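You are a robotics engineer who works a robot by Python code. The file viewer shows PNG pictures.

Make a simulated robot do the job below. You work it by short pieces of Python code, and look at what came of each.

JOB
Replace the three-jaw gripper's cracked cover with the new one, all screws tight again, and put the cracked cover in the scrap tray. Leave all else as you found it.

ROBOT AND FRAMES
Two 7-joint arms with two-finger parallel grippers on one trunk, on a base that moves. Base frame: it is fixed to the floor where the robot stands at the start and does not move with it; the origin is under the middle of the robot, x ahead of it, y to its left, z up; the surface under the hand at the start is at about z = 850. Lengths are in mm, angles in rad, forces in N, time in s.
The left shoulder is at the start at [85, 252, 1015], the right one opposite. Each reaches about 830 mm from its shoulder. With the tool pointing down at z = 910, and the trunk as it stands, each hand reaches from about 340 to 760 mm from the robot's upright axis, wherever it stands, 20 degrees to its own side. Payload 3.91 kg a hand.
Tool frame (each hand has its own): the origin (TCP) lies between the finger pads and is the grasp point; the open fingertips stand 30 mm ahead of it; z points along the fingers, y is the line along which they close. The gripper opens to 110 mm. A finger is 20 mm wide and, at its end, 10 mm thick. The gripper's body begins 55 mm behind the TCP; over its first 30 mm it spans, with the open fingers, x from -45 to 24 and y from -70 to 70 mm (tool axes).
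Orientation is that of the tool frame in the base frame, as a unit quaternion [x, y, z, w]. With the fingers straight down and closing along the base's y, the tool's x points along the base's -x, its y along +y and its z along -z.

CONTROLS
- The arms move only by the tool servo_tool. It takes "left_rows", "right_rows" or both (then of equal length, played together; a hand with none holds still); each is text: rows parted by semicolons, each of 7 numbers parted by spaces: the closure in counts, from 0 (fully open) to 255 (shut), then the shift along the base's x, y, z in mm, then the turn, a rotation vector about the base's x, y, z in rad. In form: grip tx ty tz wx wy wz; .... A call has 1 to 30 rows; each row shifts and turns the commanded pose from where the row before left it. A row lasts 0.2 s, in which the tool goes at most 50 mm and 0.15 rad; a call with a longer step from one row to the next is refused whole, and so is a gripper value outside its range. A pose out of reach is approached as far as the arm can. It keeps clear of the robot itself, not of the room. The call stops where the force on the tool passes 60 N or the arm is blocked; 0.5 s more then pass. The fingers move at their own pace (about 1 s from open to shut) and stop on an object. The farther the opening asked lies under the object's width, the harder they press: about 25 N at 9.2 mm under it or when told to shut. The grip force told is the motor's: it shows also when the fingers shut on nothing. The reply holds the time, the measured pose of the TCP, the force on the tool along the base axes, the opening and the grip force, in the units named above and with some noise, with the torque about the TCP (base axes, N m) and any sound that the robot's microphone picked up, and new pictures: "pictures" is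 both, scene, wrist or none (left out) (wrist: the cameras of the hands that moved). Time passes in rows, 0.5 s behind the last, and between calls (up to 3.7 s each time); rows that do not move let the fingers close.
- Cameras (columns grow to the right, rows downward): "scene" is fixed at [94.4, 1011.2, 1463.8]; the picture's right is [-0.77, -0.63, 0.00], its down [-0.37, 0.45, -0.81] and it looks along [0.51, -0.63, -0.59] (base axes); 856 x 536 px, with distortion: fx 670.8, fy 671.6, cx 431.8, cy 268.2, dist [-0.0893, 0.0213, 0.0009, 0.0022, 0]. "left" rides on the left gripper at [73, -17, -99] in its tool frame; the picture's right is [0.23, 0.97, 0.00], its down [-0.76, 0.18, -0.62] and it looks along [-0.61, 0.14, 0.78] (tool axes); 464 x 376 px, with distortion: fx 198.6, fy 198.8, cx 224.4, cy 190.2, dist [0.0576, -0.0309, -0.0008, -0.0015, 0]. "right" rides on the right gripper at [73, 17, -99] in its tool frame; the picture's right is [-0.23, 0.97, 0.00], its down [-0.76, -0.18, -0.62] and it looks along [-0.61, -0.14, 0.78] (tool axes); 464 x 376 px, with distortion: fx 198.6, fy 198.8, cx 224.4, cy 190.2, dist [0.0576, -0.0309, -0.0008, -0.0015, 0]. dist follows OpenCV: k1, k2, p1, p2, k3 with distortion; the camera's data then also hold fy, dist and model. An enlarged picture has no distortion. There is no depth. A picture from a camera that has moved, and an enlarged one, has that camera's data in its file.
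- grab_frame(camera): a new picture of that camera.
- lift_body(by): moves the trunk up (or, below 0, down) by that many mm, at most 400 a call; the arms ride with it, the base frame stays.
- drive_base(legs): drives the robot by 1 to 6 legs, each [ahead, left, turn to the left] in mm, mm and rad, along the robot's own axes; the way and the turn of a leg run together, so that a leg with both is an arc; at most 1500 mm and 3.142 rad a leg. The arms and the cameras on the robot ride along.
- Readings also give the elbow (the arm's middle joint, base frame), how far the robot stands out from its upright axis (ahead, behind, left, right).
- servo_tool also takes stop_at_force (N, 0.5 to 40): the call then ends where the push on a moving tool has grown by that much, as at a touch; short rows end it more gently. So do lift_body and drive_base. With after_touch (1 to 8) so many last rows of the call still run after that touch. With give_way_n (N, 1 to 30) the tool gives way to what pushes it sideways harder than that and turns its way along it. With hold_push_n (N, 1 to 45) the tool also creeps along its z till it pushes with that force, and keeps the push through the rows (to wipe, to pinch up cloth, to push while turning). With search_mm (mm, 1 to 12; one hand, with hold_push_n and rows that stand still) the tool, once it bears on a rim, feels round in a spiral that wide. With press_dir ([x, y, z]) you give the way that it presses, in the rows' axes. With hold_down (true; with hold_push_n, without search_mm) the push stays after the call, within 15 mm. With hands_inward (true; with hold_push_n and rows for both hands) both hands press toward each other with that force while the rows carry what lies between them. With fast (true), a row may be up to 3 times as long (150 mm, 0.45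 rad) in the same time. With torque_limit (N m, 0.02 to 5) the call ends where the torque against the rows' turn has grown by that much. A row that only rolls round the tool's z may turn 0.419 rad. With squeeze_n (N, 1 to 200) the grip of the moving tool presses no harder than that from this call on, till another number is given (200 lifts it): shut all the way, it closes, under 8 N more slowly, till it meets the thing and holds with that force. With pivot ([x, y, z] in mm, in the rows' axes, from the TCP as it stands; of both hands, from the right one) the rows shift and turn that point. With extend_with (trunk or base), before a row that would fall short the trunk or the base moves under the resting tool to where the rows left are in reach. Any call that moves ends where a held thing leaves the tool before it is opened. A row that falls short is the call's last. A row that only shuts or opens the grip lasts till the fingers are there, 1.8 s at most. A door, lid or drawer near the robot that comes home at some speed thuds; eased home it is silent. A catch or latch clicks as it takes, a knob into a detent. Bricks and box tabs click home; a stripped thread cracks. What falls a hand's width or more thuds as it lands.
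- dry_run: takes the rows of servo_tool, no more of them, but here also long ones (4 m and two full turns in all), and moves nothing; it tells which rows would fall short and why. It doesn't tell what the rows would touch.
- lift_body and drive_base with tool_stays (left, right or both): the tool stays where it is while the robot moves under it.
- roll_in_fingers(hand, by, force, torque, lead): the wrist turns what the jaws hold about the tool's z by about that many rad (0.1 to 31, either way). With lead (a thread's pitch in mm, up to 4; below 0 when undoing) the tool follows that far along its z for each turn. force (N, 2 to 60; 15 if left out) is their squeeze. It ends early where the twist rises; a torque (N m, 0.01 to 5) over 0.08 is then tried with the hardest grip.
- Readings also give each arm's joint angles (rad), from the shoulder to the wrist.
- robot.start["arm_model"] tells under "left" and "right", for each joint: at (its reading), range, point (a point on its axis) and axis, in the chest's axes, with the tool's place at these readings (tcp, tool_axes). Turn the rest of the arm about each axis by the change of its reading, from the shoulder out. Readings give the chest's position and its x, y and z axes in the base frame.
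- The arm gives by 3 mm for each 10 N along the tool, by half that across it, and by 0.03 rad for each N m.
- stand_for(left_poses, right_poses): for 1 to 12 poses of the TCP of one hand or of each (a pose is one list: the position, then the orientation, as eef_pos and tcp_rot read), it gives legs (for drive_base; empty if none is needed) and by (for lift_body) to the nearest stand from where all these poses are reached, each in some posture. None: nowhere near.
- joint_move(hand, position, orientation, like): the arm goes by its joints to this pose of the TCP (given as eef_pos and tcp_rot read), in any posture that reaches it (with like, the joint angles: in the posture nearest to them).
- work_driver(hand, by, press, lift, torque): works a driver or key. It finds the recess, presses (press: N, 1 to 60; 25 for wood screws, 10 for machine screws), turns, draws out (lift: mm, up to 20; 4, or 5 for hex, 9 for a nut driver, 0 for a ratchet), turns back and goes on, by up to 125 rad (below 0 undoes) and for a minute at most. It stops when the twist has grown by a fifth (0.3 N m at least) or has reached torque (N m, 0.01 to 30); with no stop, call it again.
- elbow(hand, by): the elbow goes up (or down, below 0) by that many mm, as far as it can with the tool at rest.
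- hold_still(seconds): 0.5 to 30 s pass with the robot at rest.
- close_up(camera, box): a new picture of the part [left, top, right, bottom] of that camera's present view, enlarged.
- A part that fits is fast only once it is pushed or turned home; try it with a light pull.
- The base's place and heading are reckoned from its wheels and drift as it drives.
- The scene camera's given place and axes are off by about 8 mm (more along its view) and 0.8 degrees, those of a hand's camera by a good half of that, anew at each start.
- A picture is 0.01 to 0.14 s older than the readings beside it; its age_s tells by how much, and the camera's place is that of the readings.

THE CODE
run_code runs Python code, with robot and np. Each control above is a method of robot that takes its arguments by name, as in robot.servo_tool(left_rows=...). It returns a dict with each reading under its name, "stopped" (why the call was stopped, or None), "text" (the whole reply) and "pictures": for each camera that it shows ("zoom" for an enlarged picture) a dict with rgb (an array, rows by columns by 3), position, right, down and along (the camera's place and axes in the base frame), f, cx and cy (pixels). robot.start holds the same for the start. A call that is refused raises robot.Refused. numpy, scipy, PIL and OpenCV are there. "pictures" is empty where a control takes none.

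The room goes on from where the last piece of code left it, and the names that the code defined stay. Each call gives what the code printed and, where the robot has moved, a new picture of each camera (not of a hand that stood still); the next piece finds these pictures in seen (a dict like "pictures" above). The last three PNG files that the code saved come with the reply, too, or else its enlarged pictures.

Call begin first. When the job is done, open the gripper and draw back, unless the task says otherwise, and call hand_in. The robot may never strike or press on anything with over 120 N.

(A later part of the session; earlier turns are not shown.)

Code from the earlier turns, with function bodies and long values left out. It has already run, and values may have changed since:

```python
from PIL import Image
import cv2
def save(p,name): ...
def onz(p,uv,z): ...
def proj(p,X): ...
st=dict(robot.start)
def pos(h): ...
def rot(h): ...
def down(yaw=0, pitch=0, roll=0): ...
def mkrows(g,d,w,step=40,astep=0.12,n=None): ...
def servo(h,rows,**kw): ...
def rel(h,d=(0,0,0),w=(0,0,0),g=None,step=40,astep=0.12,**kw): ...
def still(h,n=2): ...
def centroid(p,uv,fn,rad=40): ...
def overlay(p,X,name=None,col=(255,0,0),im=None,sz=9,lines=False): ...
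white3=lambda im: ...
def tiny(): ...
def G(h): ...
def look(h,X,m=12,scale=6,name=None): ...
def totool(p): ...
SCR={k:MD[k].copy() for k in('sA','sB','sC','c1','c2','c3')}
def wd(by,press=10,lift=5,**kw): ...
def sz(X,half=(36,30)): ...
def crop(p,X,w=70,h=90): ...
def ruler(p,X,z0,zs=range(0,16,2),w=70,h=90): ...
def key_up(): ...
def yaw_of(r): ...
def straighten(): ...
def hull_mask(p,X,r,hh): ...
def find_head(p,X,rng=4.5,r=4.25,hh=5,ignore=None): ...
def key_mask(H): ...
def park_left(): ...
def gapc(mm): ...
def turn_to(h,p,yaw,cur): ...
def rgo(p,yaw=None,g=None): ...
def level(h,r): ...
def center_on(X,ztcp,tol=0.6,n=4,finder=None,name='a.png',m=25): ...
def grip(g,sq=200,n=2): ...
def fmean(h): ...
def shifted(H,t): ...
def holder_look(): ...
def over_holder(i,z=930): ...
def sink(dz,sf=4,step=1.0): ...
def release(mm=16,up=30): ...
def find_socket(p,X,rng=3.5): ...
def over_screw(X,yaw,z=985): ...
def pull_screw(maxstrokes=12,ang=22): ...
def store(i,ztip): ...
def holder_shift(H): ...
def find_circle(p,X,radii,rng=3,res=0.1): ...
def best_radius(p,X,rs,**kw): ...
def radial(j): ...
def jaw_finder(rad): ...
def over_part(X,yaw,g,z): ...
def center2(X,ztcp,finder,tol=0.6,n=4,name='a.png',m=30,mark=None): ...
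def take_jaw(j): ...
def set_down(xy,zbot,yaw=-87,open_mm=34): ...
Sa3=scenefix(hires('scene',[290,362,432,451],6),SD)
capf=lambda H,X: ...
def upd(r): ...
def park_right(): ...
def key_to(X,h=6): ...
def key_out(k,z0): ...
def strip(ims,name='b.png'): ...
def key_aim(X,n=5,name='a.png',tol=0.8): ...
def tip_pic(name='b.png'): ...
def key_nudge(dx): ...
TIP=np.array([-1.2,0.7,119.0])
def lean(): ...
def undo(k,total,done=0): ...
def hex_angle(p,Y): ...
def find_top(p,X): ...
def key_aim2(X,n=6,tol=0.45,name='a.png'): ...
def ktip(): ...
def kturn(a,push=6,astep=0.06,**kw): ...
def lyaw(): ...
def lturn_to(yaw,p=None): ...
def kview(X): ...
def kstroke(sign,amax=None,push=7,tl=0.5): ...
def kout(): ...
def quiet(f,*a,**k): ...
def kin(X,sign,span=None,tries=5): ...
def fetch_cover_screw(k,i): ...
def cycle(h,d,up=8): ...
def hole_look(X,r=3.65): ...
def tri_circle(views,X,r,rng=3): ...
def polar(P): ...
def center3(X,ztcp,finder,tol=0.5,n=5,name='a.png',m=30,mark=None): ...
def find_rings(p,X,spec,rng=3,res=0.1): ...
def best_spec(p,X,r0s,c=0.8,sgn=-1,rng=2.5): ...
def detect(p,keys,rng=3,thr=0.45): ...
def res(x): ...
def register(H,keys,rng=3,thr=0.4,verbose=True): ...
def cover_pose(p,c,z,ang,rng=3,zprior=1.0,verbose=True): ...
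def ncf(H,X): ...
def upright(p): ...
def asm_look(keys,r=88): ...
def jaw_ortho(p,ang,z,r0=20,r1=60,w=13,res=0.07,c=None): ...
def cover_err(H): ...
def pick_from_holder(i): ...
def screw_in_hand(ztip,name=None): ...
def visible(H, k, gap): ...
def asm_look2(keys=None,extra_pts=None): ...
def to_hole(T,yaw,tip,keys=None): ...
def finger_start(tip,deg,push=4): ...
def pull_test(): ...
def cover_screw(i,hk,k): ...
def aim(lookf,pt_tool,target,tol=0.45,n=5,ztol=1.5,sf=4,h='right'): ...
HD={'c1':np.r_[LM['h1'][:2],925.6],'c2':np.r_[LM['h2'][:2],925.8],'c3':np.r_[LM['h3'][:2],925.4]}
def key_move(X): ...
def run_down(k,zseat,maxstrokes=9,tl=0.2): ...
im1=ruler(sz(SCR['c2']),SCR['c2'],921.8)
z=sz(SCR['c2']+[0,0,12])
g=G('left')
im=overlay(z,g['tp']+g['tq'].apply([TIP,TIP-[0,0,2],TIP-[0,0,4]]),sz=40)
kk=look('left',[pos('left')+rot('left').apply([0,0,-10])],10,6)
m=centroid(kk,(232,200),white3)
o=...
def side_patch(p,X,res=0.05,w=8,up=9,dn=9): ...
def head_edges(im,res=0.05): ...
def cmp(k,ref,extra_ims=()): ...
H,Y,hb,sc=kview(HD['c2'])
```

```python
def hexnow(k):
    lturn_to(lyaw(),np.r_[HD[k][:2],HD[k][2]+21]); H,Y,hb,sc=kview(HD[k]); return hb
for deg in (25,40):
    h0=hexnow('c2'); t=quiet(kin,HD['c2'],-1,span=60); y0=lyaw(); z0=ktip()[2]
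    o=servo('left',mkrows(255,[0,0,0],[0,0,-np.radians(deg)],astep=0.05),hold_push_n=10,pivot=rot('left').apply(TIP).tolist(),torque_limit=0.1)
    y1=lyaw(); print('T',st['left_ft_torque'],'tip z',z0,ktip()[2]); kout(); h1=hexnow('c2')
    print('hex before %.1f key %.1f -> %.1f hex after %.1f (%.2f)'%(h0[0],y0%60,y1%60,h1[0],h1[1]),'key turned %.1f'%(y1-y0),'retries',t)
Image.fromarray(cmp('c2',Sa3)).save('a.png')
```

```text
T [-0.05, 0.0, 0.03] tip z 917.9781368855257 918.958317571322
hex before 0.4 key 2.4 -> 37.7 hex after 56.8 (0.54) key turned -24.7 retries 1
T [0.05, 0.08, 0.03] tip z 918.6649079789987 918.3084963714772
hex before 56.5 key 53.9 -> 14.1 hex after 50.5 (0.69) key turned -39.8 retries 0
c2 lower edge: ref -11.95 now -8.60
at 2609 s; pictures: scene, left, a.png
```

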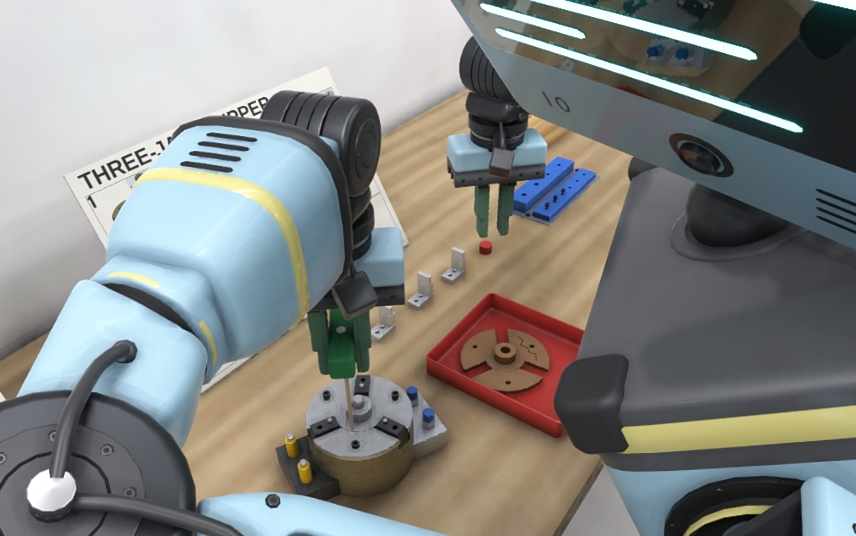

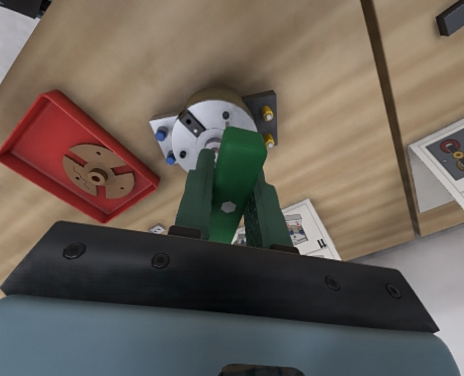

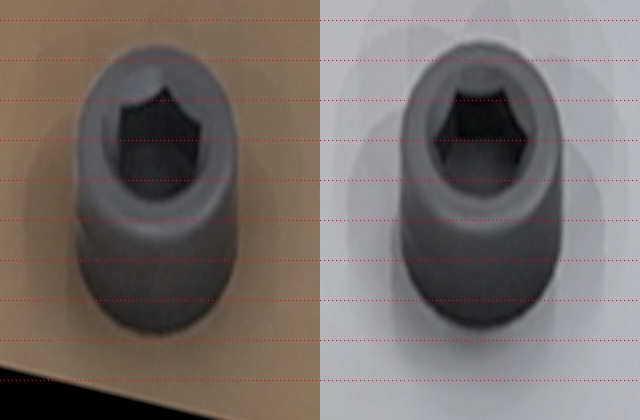

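```python
lturn_to(-50,np.r_[HD['c2'][:2],HD['c2'][2]+14]); rel('left',[0,0,-8],step=2); still('left'); d,sc=key_aim2(HD['c2'],name=None,n=3,tol=0.7)
r=wd(4.0,press=10)
strip([ruler(sz(SCR['c2']),SCR['c2'],921.8)],'a.png')
```

```text
aim: offset [-0.14  0.84 -6.01] score 0.66 0.68
 aim: offset [-0.06  0.82 -6.06] score 0.67 0.68
 aim: offset [-0.23 -0.7  -6.12] score 0.71 0.66
STOPPED: the bit has found no recess
time_s: 2654.8 | turned: 0.0 | stopped: the bit has found no recess
 tip [427.8  714.45 921.81] lean [-1.24  1.  ] F [-0.8, 0.8, 3.7] T [0.01, 0.02, 0.0] q7 0.588
at 2655 s; pictures: scene, left, a.png
```

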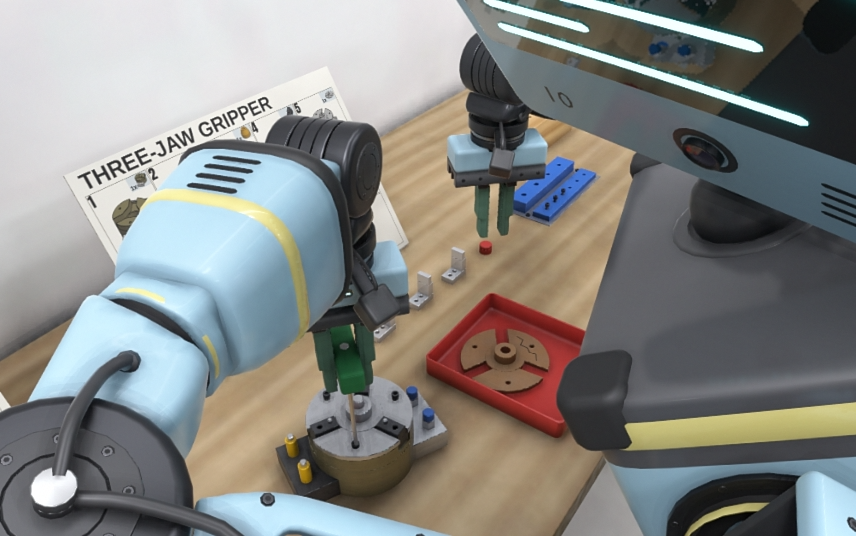

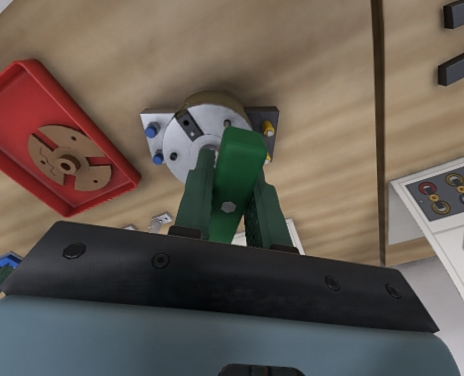

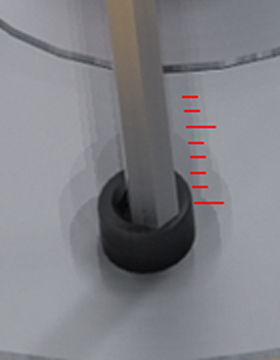

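```python
rel('left',[0,0,10],step=3); key_move(HD['c3']); lturn_to(-50,HD['c3']+[0,0,16]); rel('left',[0,0,-10],step=2); still('left'); d,sc=key_aim2(HD['c3'],name=None,n=4,tol=0.7)
ims=[ruler(sz(SCR['c3']),SCR['c3'],921.8)]
for i in range(2):
    r=wd(34,press=10); ims.append(ruler(sz(SCR['c3']),SCR['c3'],921.8))
    if r['stopped']: break
strip(ims,'a.png')
```

```text
aim: offset [ 1.44  0.07 -8.36] score 0.46 0.56
 aim: offset [ 1.32  0.06 -8.46] score 0.47 0.56
 aim: offset [ 0.08  0.18 -8.64] score 0.48 0.68
STOPPED: the bit has found no recess
time_s: 2726.0 | turned: 0.0 | stopped: the bit has found no recess
 tip [497.68 687.66 922.41] lean [-1.57  0.7 ] F [-0.5, 0.9, -0.7] T [0.0, -0.01, -0.02] q7 0.134
at 2726 s; pictures: scene, left, a.png
```

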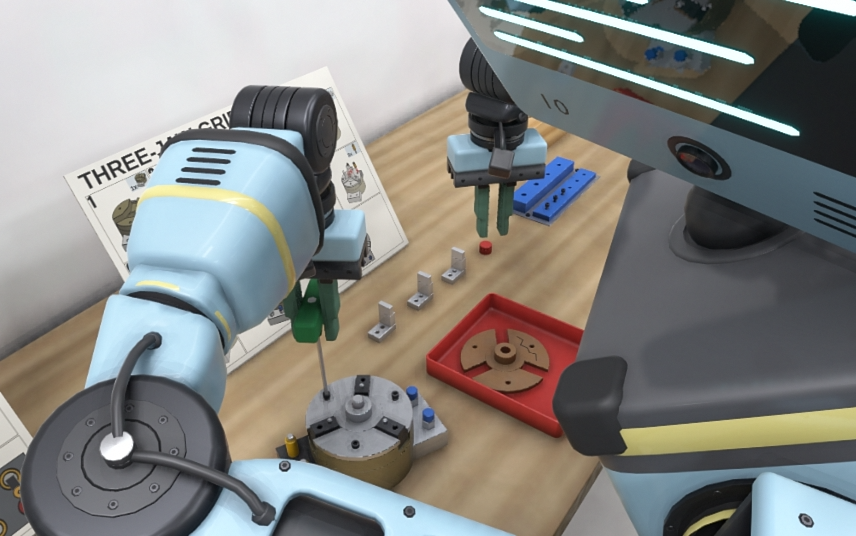

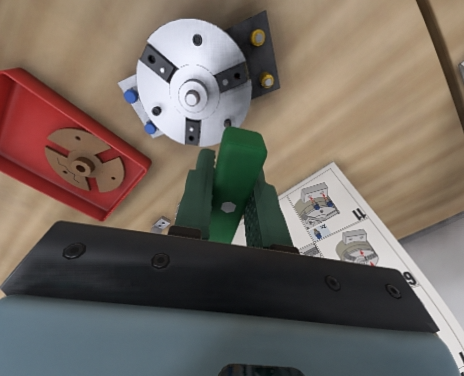

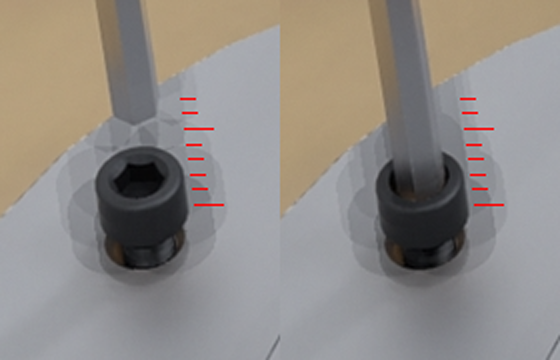

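```python
rel('left',[0,0,12],step=2); lturn_to(-50,HD['c3']+[0,0,25]); still('left'); im_a=tip_pic(None)
key_move(HD['c2'])
t=quiet(kin,HD['c2'],-1,span=150); print(t,lyaw(),ktip())
servo('left',['255 0 0 0 0 0 0']*4,hold_push_n=12); print(fmean('left'),ktip())
for tl,spd in ((0.06,0.03),(0.12,0.03),(0.12,0.12),(0.25,0.12)):
    y0=lyaw(); o=servo('left',mkrows(255,[0,0,0],[0,0,-0.7],astep=spd),pivot=rot('left').apply(TIP).tolist(),torque_limit=tl)
    print(tl,spd,'turned %.1f'%(lyaw()-y0),st['left_ft_torque'],st['left_wrist_force'],'tip z %.1f'%ktip()[2])
kout(); print(hexnow('c2')); Image.fromarray(im_a).save('a.png')
```

```text
0 -12.857380816493528 [430.44 715.03 918.36]
[-0.1  1.2 10.4] [430.33 715.2  918.24]
0.06 0.03 turned -39.9 [-0.13, 0.13, 0.01] [-0.9, -0.7, 10.4] tip z 918.2
0.12 0.03 turned -40.2 [0.04, 0.07, 0.0] [-0.8, 0.0, 10.4] tip z 917.7
0.12 0.12 turned -40.4 [-0.1, 0.24, 0.03] [-1.7, -0.2, 10.8] tip z 917.9
0.25 0.12 turned -39.8 [-0.02, 0.21, 0.04] [-2.5, -0.2, 11.0] tip z 918.4
(np.float32(28.339163), np.float32(0.6240961))
at 2760 s; pictures: scene, left, a.png
```

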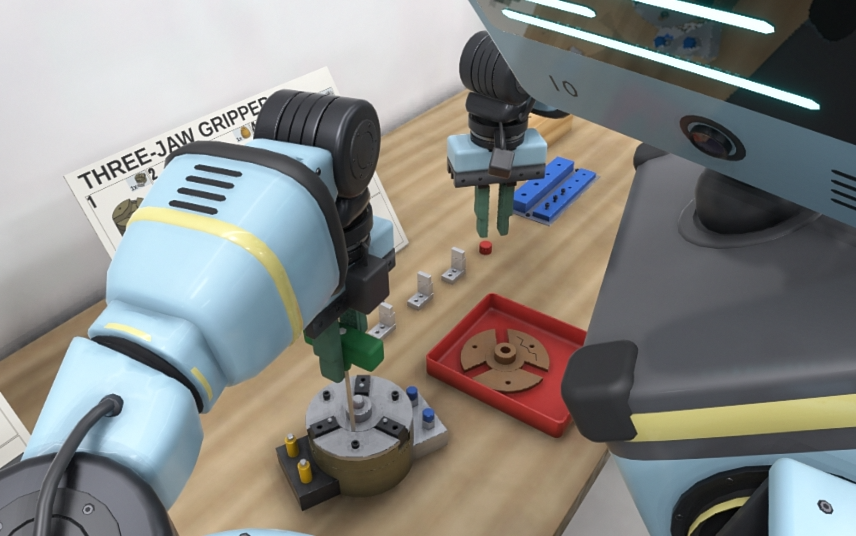

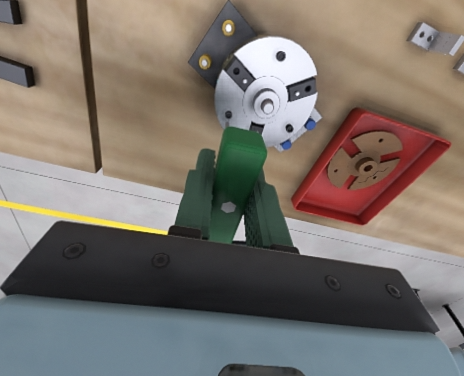

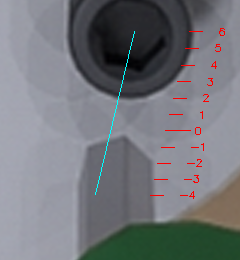

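```python
def patch(k): return side_patch(sz(SCR[k]),SCR[k]-[0,0,2],dn=12)
def show_patches(ps,name='a.png'):
    im=np.hstack([p[:,50:270] for p in ps]); im=(255*(im/255.)**0.7).astype(np.uint8)
    for y in range(20,420,40): im[y,::4]=(255,0,0)
    Image.fromarray(im).save(name)
lturn_to(-50,HD['c2']+[0,0,25]); p0=patch('c2'); h0=hexnow('c2')
t=quiet(kin,HD['c2'],+1); y0=lyaw(); a,stp=kstroke(+1,tl=1.0,push=10); y1=lyaw(); kout(); h1=hexnow('c2'); lturn_to(-50,HD['c2']+[0,0,25]); p1=patch('c2')
print(t,h0,y0%60,y1%60,h1,y1-y0); show_patches([side_patch(Sa3,SCR['c2']-[0,0,2],dn=12),p0,p1])
```

```text
turned 1.75 tip [429.47 715.63 918.26] F [-0.8, 3.7, 9.1] T [0.26, 0.16, -0.02]
   turned 3.49 tip [429.55 714.95 918.13] F [-1.8, -0.5, 9.3] T [-0.03, 0.24, -0.02]
   turned 4.31 tip [429.55 713.98 917.76] F [-2.2, -0.2, 12.1] T [-0.05, 0.22, -0.03]
1 (np.float32(26.771986), np.float32(0.6198389)) 25.07007098628867 32.268662453335565 (np.float32(33.649715), np.float32(0.5451385)) 247.1985914670469
at 2799 s; pictures: scene, left, a.png
```

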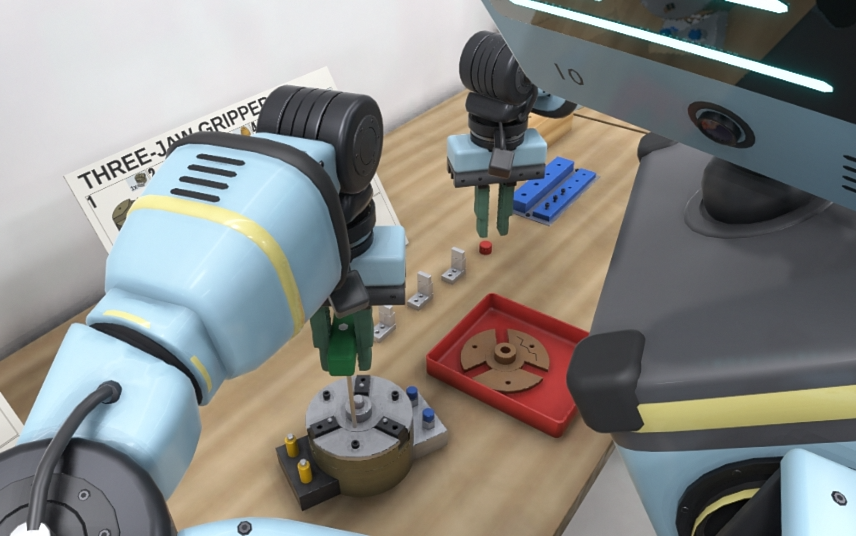

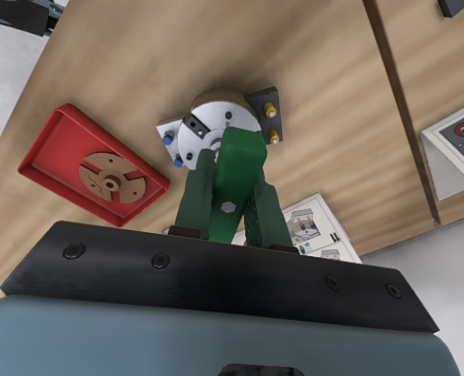

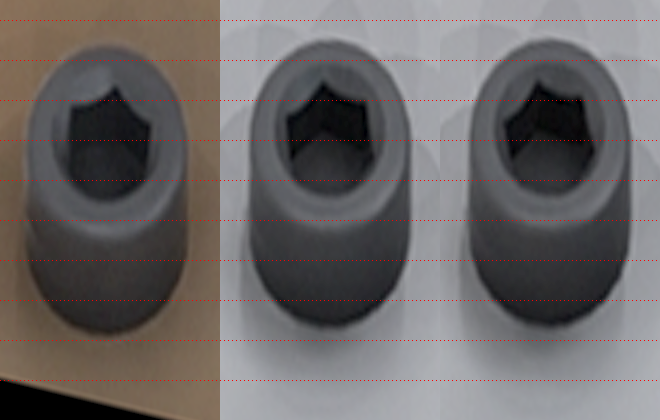

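```python
TIP=np.array([-1.9,0.9,119.0])
t=quiet(kin,HD['c2'],-1,span=20); print(t,lyaw(),ktip(),fmean('left'))
rel('left',[0,0,1.8]); print(fmean('left'))
servo('left',['255 0 0 0 0 0 0']*3,squeeze_n=3); print(st['left_finger_gap'],st['left_finger_force'],fmean('left'))
dv=rot('left').apply([TIP[0],TIP[1],0]); dv[2]=0
rel('left',dv*1.3); rel('left',-dv*0.3); print(fmean('left'),st['left_ft_torque'],st['left_finger_gap'],st['left_finger_force'])
servo('left',['255 0 0 0 0 0 0']*3,squeeze_n=200); print(st['left_finger_gap'],st['left_finger_force'],fmean('left'))
rel('left',[0,0,35],step=3); still('left'); tip_pic('a.png')
kk=look('left',[pos('left')+rot('left').apply([0,0,-10])],10,6); m=centroid(kk,(232,200),white3); print(onz(totool(kk),m,-10.3))
```

```text
2 -37.70359529980272 [430.69 714.81 917.89] [0.5 0.7 7.4]
[1.  1.2 1.8]
21.8 3.5 [-0.2  0.   2.4]
[1.2 0.1 3.1] [0.01, 0.0, -0.01] 22.1 4.1
21.6 24.2 [ 0.  -0.2  3. ]
[ -0.61   0.07 -10.3 ]
at 2833 s; pictures: scene, left, a.png
```

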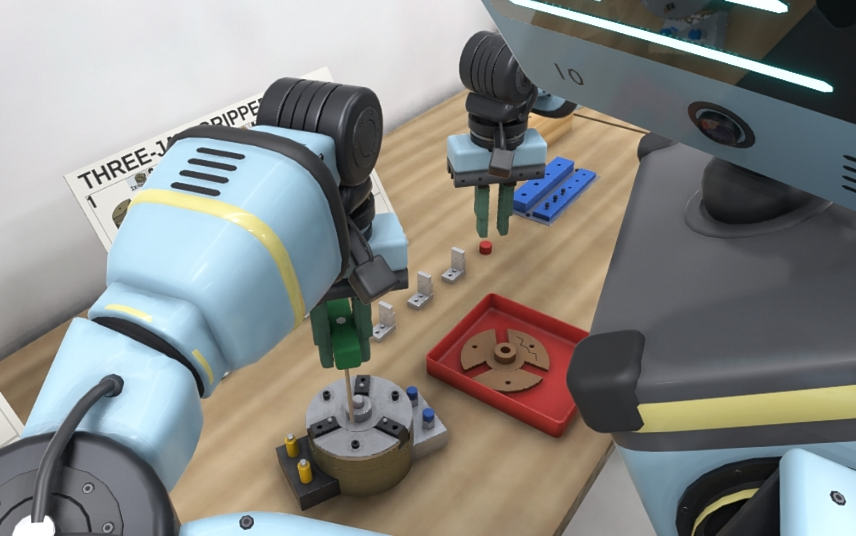

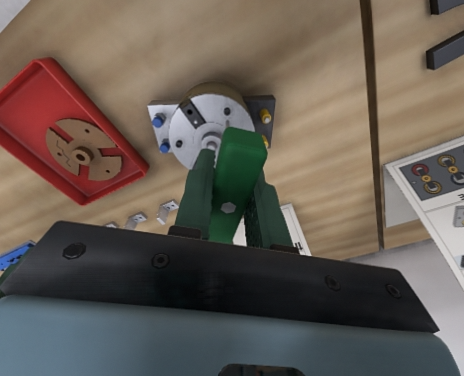

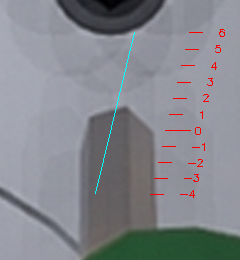

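```python
TIP=np.array([-0.1,0.35,118.7])
h0=hexnow('c2'); t=quiet(kin,HD['c2'],-1,span=120); y0=lyaw(); print(t,h0,y0%60,ktip())
servo('left',['255 0 0 0 0 0 0']*3,hold_push_n=12)
o=servo('left',mkrows(255,[0,0,0],[0,0,-1.57],astep=0.1),torque_limit=0.15); print('turned',lyaw()-y0,st['left_ft_torque'],ktip())
if not o['stopped']:
    o=servo('left',mkrows(255,[0,0,0],[0,0,-1.57],astep=0.4),torque_limit=0.15); print('turned',lyaw()-y0,st['left_ft_torque'],ktip())
y1=lyaw(); kout(); print(y1%60,hexnow('c2')); tiny()
```

```text
0 (np.float32(33.981743), np.float32(0.6310997)) 31.28845751805735 [429.85 714.71 917.64]
turned -89.69445063487063 [0.12, 0.13, 0.02] [430.64 714.83 918.05]
turned -179.77837997817045 [0.22, 0.2, 0.02] [429.81 713.67 917.92]
31.510077539886908 (np.float32(34.45878), np.float32(0.7080639))
at 2850 s; pictures: scene, left, a.png
```

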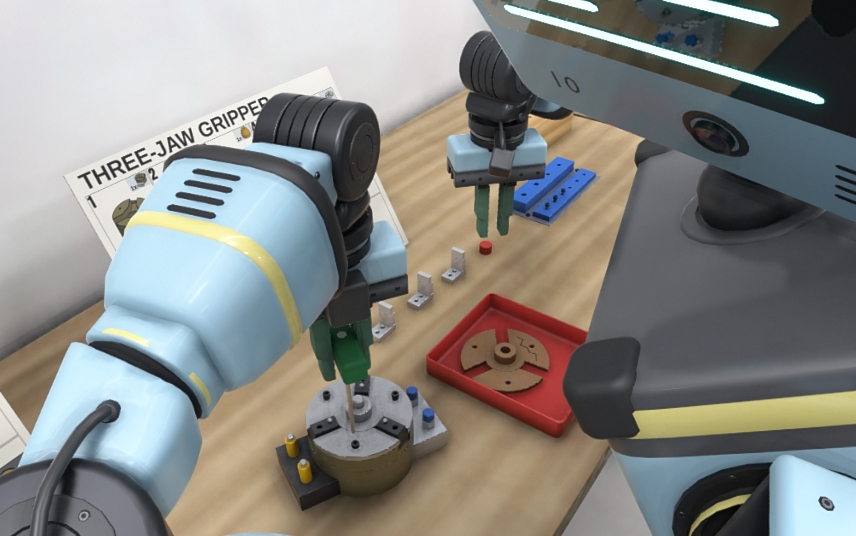

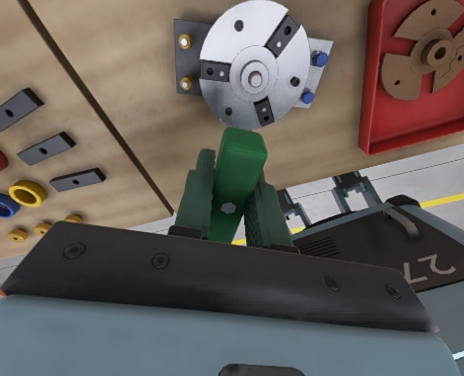

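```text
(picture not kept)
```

```python
def low_edge(p,res=0.05):
    # top of the head's silhouette in the side patch (mm)
    v=cv2.GaussianBlur(p.astype(np.float32).mean(2),(0,0),1.5); g=-np.gradient(v[:,140:180].mean(1)); i=np.argmax(g[:110]>0.5*g[:110].max()); i+=np.argmax(g[i:i+8]); return -i*res
def patch(k,up=14): return side_patch(sz(SCR[k]),SCR[k]-[0,0,2],up=up,dn=12)
def mstroke(k,deg,sign=-1,push=10,tl=0.15,astep=0.125):
    t=quiet(kin,HD[k],sign,span=min(deg,240)); y0=lyaw(); z0=ktip()[2]
    a,stp=quiet(kstroke,sign,amax=np.radians(deg),push=push,tl=tl); y1=lyaw(); T=st['left_ft_torque'][2]; z1=ktip()[2]; kout(); h1=hexnow(k)
    print('retries',t,'turned %.0f'%(y1-y0),'key %.1f hex %.1f'%(y1%60,h1[0]),'tip z %.1f %.1f'%(z0,z1),'Tz',T,stp and stp[:80]); return a,stp
key_move(HD['c3']); lturn_to(-50,HD['c3']+[0,0,25]); PS=[patch('c3')]
for i in range(3):
    a,stp=mstroke('c3',225); HD['c3'][2]-=a/2/np.pi*0.8; lturn_to(lyaw(),HD['c3']+[0,0,25]); PS.append(patch('c3'))
    if stp: break
def show_patches(ps,name='a.png'):
    im=np.hstack([p[:,60:260] for p in ps]); im=(255*(im/255.)**0.7).astype(np.uint8)
    for y in range(20,im.shape[0],40): im[y,::4]=(255,0,0)
    Image.fromarray(im).save(name)
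show_patches([side_patch(Sa3,SCR['c3']-[0,0,2],up=14,dn=12)]+PS)
```

```text
retries 3 turned -224 key 31.3 hex 38.6 tip z 921.0 921.2 Tz -0.01 None
retries 2 turned -225 key 35.9 hex 41.5 tip z 920.8 920.9 Tz 0.0 None
retries 0 turned -225 key 54.2 hex 59.4 tip z 919.8 919.9 Tz 0.01 None
at 2969 s; pictures: scene, left, a.png
```

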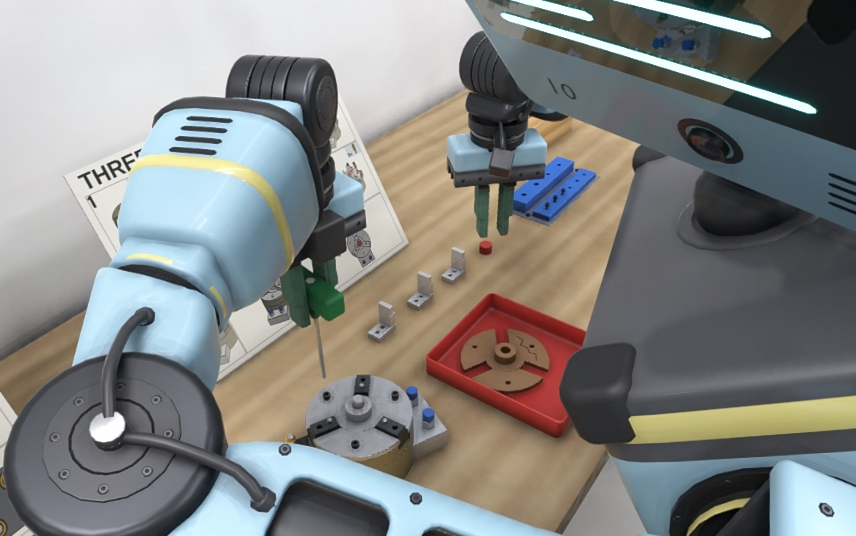

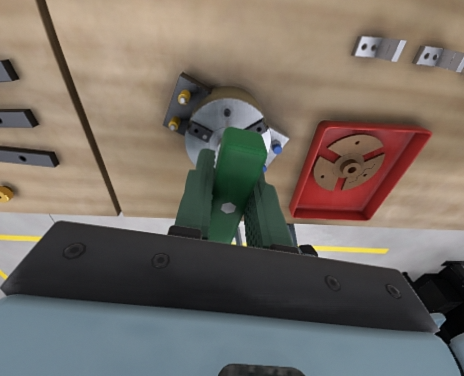

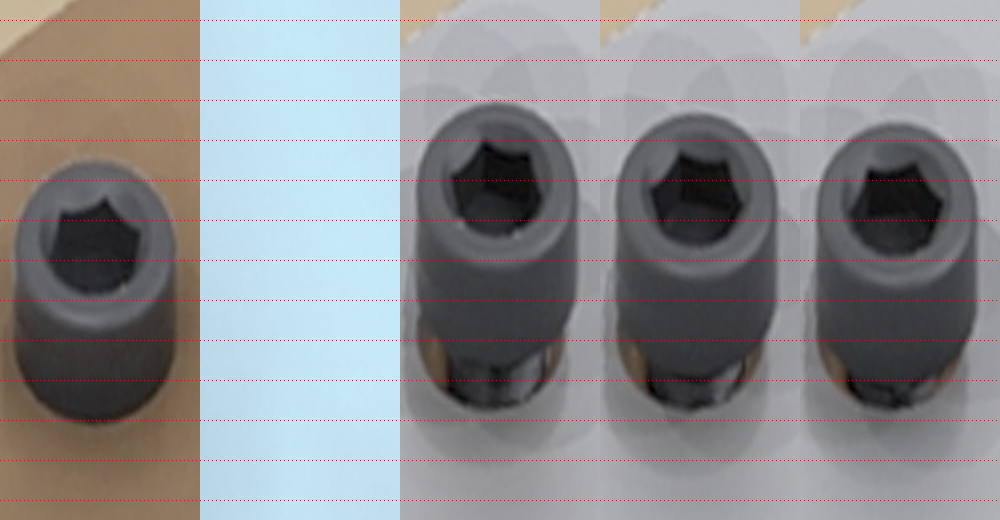

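```python
import inspect
print(HD, SCR, TIP)
tiny()
```

```text
{'c1': array([439.69, 640.92, 925.6 ]), 'c2': array([428.8 , 714.68, 921.7 ]), 'c3': array([498.08, 687.26, 923.9 ])} {'sA': array([410.16, 674.55, 937.  ]), 'sB': array([471.87, 722.89, 937.  ]), 'sC': array([482.88, 645.28, 937.  ]), 'c1': array([438.82, 640.79, 921.8 ]), 'c2': array([428.3 , 714.95, 921.8 ]), 'c3': array([497.79, 686.98, 921.8 ])} [ -0.1    0.35 118.7 ]
at 2969 s; pictures: a.png
```

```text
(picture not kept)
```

```python
print('yaw',lyaw(),'tip',ktip())
X=HD['c3'].copy()
lturn_to(-50,X+[0,0,21]); H,Y,(ha,q),sc=kview(X); print(Y,ha,q,sc)
r=down(-50)
rel('left',Y+[0,0,5]-r.apply(TIP)-H['tp'],(r*H['tq'].inv()).as_rotvec(),step=6); still('left')
d,sc=key_aim2(np.r_[Y[:2],X[2]])
print(ktip(),st['left_joint angles'])
```

```text
yaw -186.42327721480768 tip [499.67 688.15 948.69]
[499.26 687.3  923.9 ] 59.183075 0.63088703 0.49384397
 aim: offset [-0.91 -0.03 -3.69] score 0.50 0.63
 aim: offset [-0.07  0.64 -3.61] score 0.49 0.64
 aim: offset [-0.18  0.6  -3.61] score 0.50 0.64
 aim: offset [ 0.41 -0.22 -3.2 ] score 0.50 0.62
 aim: offset [ 0.39 -0.08 -3.2 ] score 0.50 0.61
[498.11 687.45 927.11] [2.416, 0.25, -1.607, 1.625, 1.895, -1.6, 0.206]
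at 2979 s; pictures: scene, left, a.png
```

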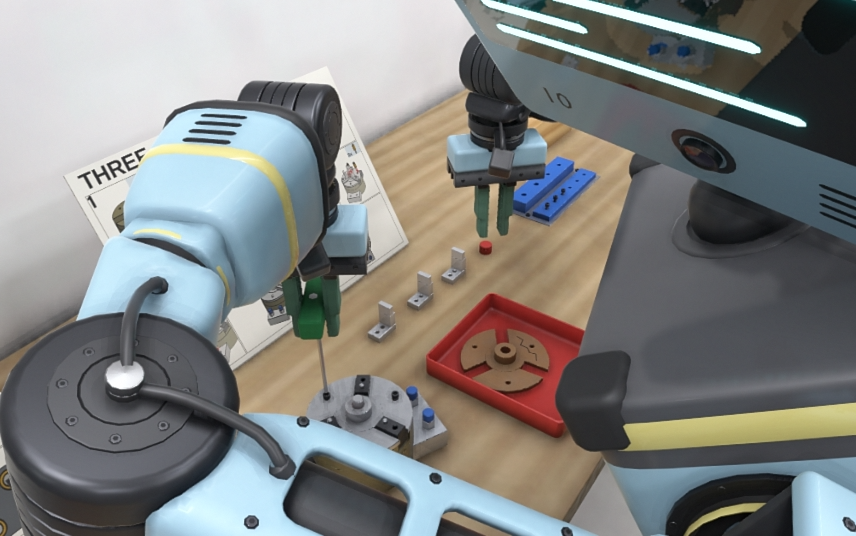

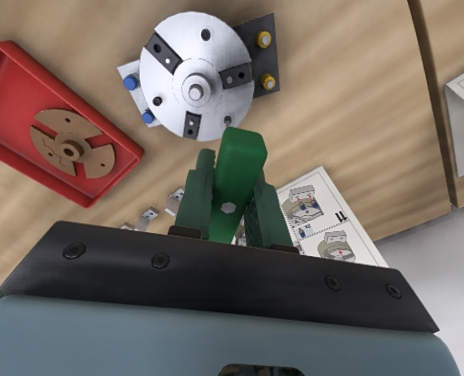

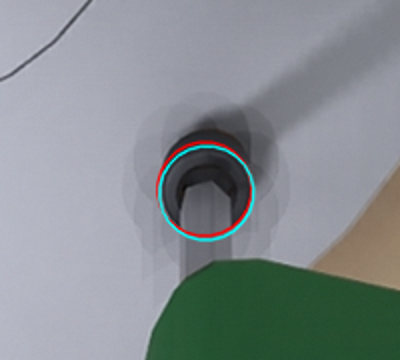

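```python
rel('left',[0.2,0,2],step=2); still('left')
t0=st.get('time')
r=wd(34,press=10)
print(r['text'])
tiny()
```

```text
STOPPED: the bit has found no recess
time_s: 3015.9 | turned: 0.0 | stopped: the bit has found no recess
 tip [497.11 687.51 922.62] lean [-1.21 -0.23] F [0.5, 0.8, 4.0] T [-0.01, 0.08, 0.02] q7 0.681
time_s: 3015.9
left_eef_pos: [499.4, 687.7, 1041.3]
left_tcp_rot: [0.19, 0.982, -0.004, -0.01]
left_wrist_force: [0.5, 0.8, 4.0]
left_mean force: [-0.11, 0.37, 4.07]
left_ft_torque: [-0.01, 0.08, 0.02]
left_finger_gap: 21.6
left_finger_force: 23.6
left_joint angles: [2.377, 0.244, -1.614, 1.607, 1.892, -1.599, 0.681]
left_elbow: [327.0, 943.4, 1217.4]
right_eef_pos: [489.7, 391.3, 1011.8]
right_tcp_rot: [0.344, 0.939, 0.0, 0.001]
right_wrist_force: [-0.7, 0.5, -0.4]
right_mean force: [0.15, 0.02, -0.08]
right_ft_torque: [0.0, 0.0, -0.02]
right_finger_gap: 15.8
right_finger_force: 0.2
right_joint angles: [1.958, 1.094, -1.133, 2.295, -1.379, 1.859, -0.925]
right_elbow: [445.0, 100.3, 1112.3]
trunk travel left (down, up): [-379.0, 135.0]
robot x, y, heading: [54.4, 538.4, 0.3]
stands out: [527.0, 298.0, 362.0, 606.0]
chest position: [100.6, 554.4, 1126.7]
chest axes: [[0.8401, 0.2579, -0.4772], [-0.2935, 0.956, 0.0], [0.4562, 0.14, 0.8788]]
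turned: 0.0
stopped: the bit has found no recess
at 3016 s; pictures: scene, left, a.png
```

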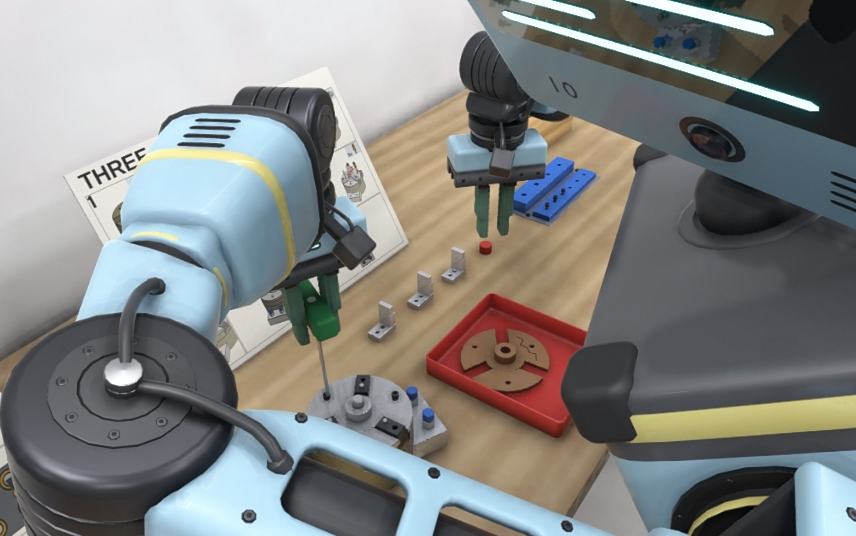

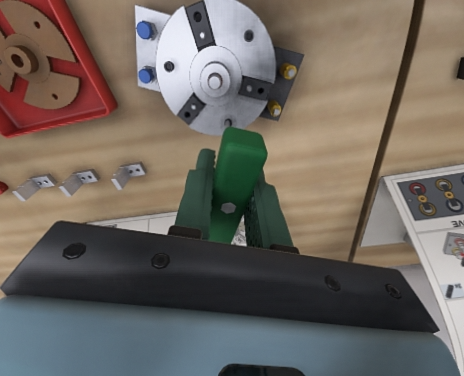

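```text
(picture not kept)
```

```python
X=np.array([499.0,687.4,923.9])
H=look('left',[X,ktip()],22,6); save(H['rgb'],'a.png') if False else Image.fromarray(H['rgb']).resize((928,752)).save('a.png')
s=sz(X); print(type(s))
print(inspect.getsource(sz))
Image.fromarray(s['rgb']).save('b.png')
```

```text
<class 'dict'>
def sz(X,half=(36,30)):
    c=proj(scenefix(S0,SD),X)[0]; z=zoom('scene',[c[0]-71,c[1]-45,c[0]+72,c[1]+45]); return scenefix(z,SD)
at 3016 s; pictures: a.png, b.png
```

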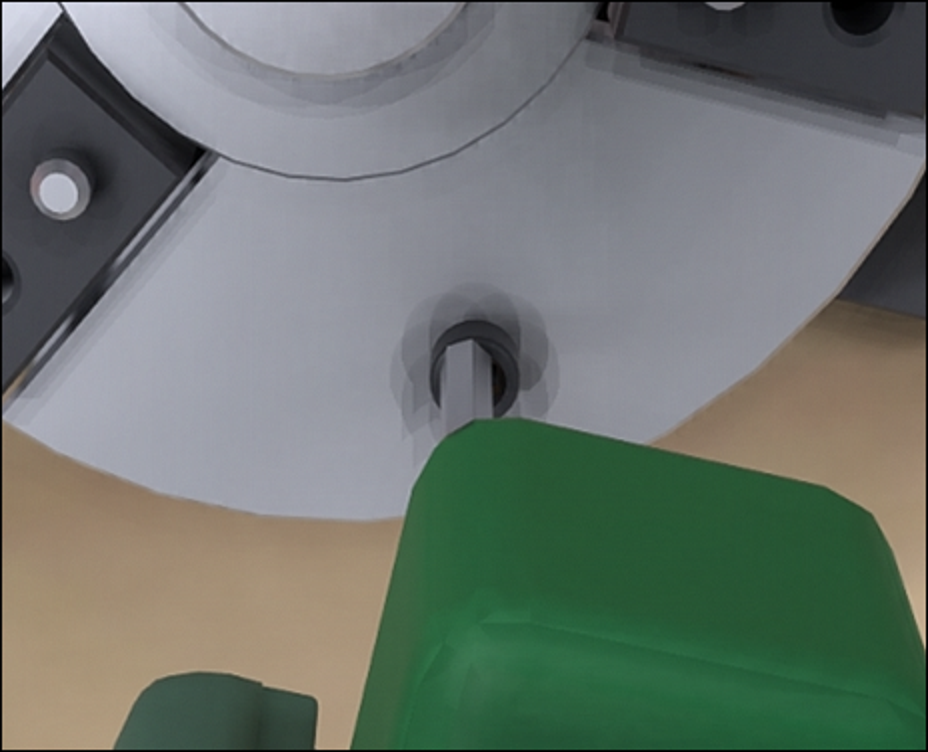

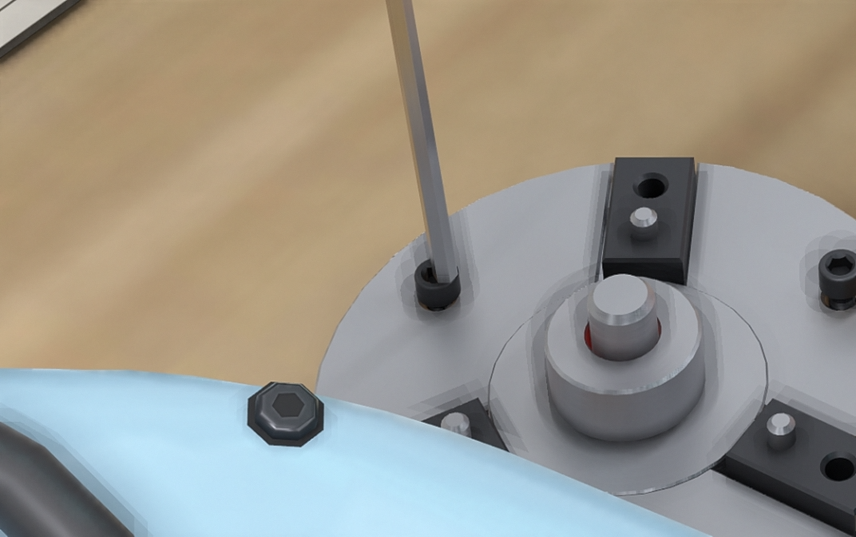

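```python
rel('left',[0,0,8],step=2); still('left')
lturn_to(lyaw(),HD['c3']+[0,0,21])
print(tip_pic('b.png').shape)
```

```text
(260, 240, 3)
at 3019 s; pictures: scene, left, b.png
```

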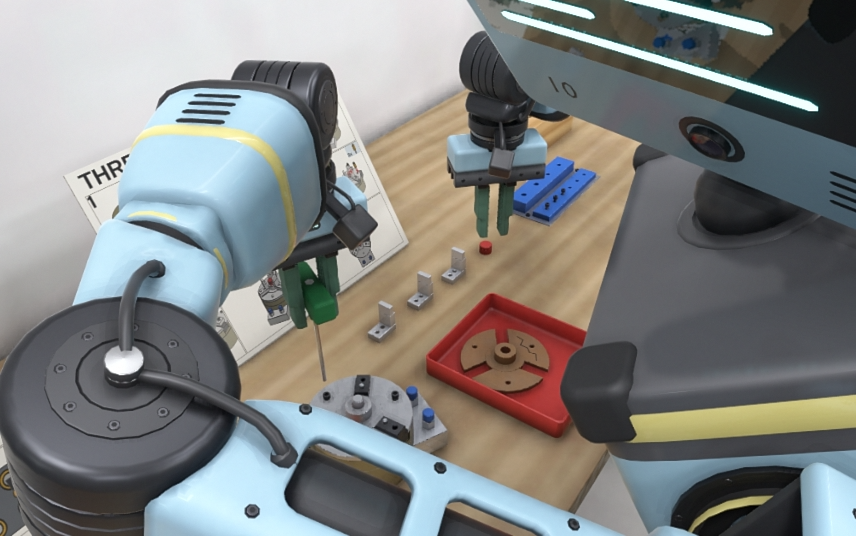

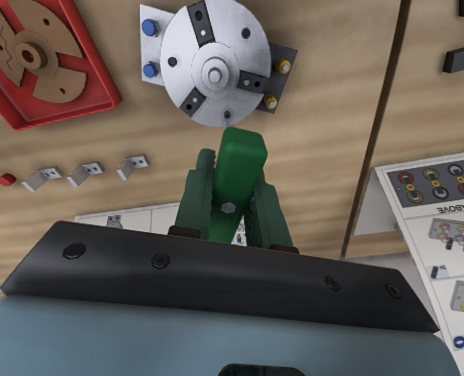

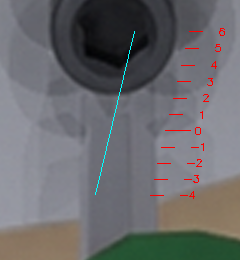

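```python
ps=[side_patch(Sa3,SCR['c3']-[0,0,2],up=14,dn=12) if isinstance(Sa3,dict) else None]
print(type(Sa3))
hb=hexnow('c3'); print('hex',hb)
ps.append(patch('c3'))
for i in range(2):
    a,stp=mstroke('c3',225,push=10,tl=0.15); HD['c3'][2]-=a/2/np.pi*0.8
    ps.append(patch('c3'))
    if stp: break
print(HD['c3']); PS=ps
show_patches(ps)
```

```text
<class 'dict'>
hex (np.float32(1.522316), np.float32(0.6101016))
retries 0 turned -225 key 13.1 hex 19.3 tip z 919.7 919.4 Tz 0.03 None
retries 0 turned -225 key 31.1 hex 37.3 tip z 919.0 918.4 Tz 0.06 None
[498.08 687.26 922.9 ]
at 3063 s; pictures: scene, left, a.png
```

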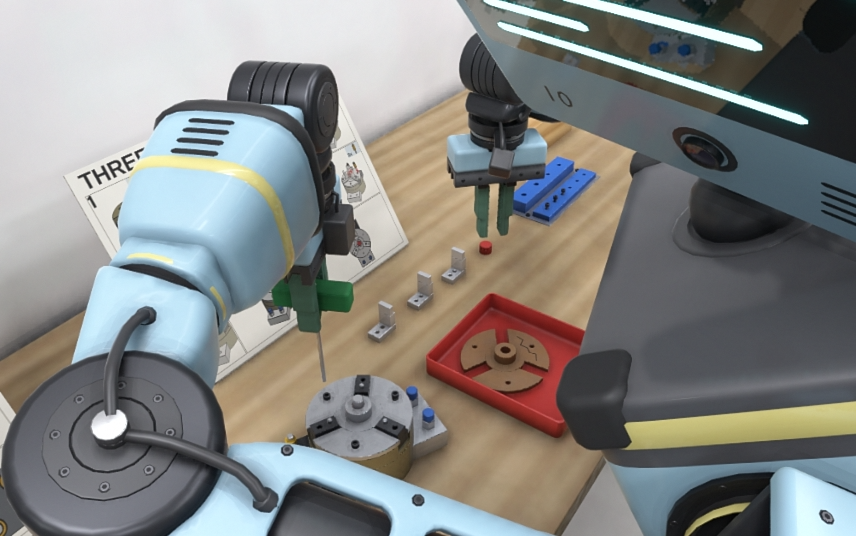

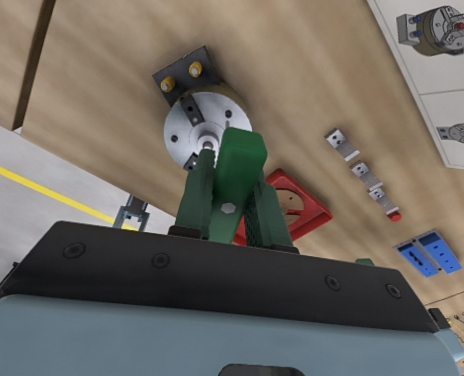

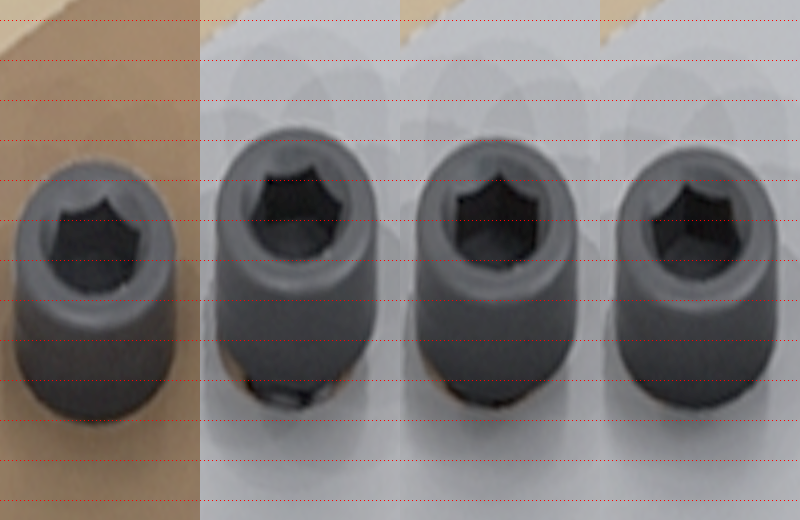

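```python
def logstroke(deg,sign=-1,push=10,tl=0.15,piece=25,tabs=0.3):
    y0=lyaw()
    while abs(lyaw()-y0)<deg-5:
        b=np.radians(min(piece,deg-abs(lyaw()-y0)))
        o=servo('left',mkrows(255,[0,0,0],[0,0,sign*b],astep=0.08),hold_push_n=push,pivot=rot('left').apply(TIP).tolist(),torque_limit=tl)
        print('  yaw %.0f'%lyaw(),'tip',np.round(ktip(),1),'F',st['left_wrist_force'],'T',st['left_ft_torque'])
        if o['stopped'] or abs(st['left_ft_torque'][2])>tabs: return True
    return False
t=quiet(kin,HD['c3'],-1,span=240); print('in',t,lyaw(),ktip())
s=logstroke(225,piece=45)
if not s:
    kout(); HD['c3'][2]-=0.5; print(hexnow('c3'),lyaw()%60)
    PS.append(patch('c3')); show_patches([PS[0]]+PS[-3:])
```

```text
in 0 32.77334508369787 [498.83 687.11 918.5 ]
  yaw -12 tip [499.  687.6 918.7] F [-0.2, 1.0, 10.6] T [0.08, 0.05, 0.04]
  yaw -57 tip [498.8 687.1 918.1] F [-1.2, 0.2, 9.3] T [0.04, 0.08, 0.0]
  yaw -102 tip [499.6 688.4 918. ] F [0.0, 0.5, 10.5] T [0.09, 0.08, 0.0]
  yaw -147 tip [499.8 687.8 918.6] F [-0.4, 0.3, 11.5] T [0.04, 0.01, 0.07]
  yaw -192 tip [499.5 687.7 918.8] F [-0.7, -0.6, 9.8] T [0.04, 0.15, 0.06]
(np.float32(53.845978), np.float32(0.6507266)) 48.06593659122143
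at 3092 s; pictures: scene, left, a.png
```

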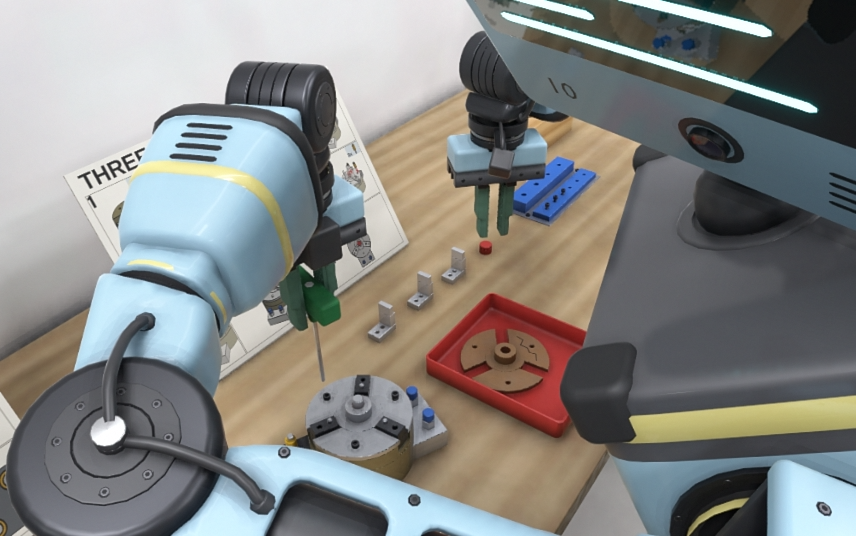

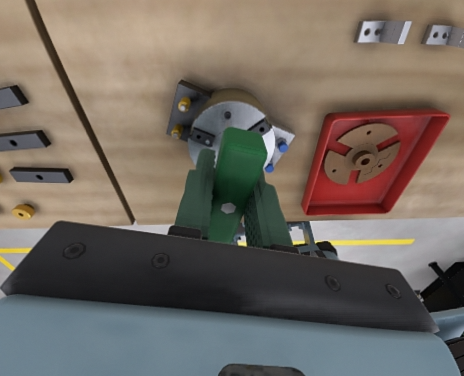

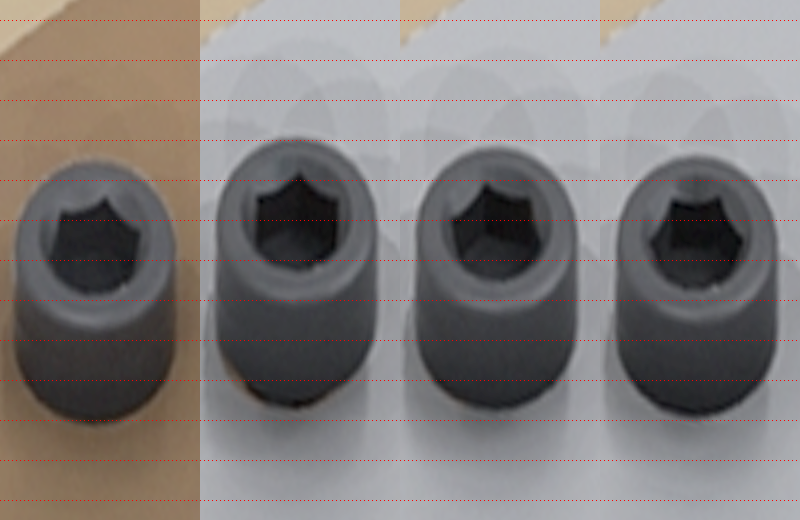

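```python
t=quiet(kin,HD['c3'],-1,span=240); print('in',t,lyaw(),ktip())
s=logstroke(215,piece=20)
if not s:
    kout(); HD['c3'][2]=921.9; print(hexnow('c3'),lyaw()%60)
    PS.append(patch('c3')); show_patches([PS[0]]+PS[-3:])
else: tiny()
```

```text
in 0 50.15831402856502 [498.26 685.1  920.6 ]
  yaw 30 tip [498.9 685.5 921.2] F [-0.3, 0.3, 11.4] T [0.04, -0.05, 0.02]
  yaw 10 tip [499.5 685.9 920.8] F [-1.2, 0.2, 8.5] T [0.0, 0.03, 0.04]
  yaw -10 tip [499.9 686.5 920.3] F [0.6, 0.6, 9.5] T [0.06, -0.13, 0.0]
  yaw -30 tip [499.6 686.4 920.4] F [1.3, 0.5, 10.6] T [0.04, -0.09, -0.01]
  yaw -50 tip [499.4 685.9 920.6] F [0.9, -1.2, 6.5] T [-0.05, -0.09, 0.01]
  yaw -69 tip [499.9 686.7 921. ] F [0.3, -1.0, 8.4] T [-0.09, -0.05, -0.02]
  yaw -90 tip [500.4 687.4 921.5] F [0.4, 0.8, 7.3] T [0.06, -0.05, 0.0]
  yaw -110 tip [499.  687.3 917.9] F [0.0, 0.2, 8.7] T [0.02, 0.1, -0.01]
  yaw -130 tip [499.2 686.3 917.4] F [-1.2, 0.2, 9.9] T [-0.05, 0.13, 0.03]
  yaw -150 tip [499.2 686.5 918.3] F [-0.9, 0.5, 10.8] T [-0.01, 0.08, 0.07]
  yaw -165 tip [499.7 686.7 918.1] F [-1.1, 0.3, 8.9] T [-0.01, 0.17, 0.02]
(np.float32(29.10865), np.float32(0.6135524)) 14.946786281753731
at 3125 s; pictures: scene, left, a.png
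```

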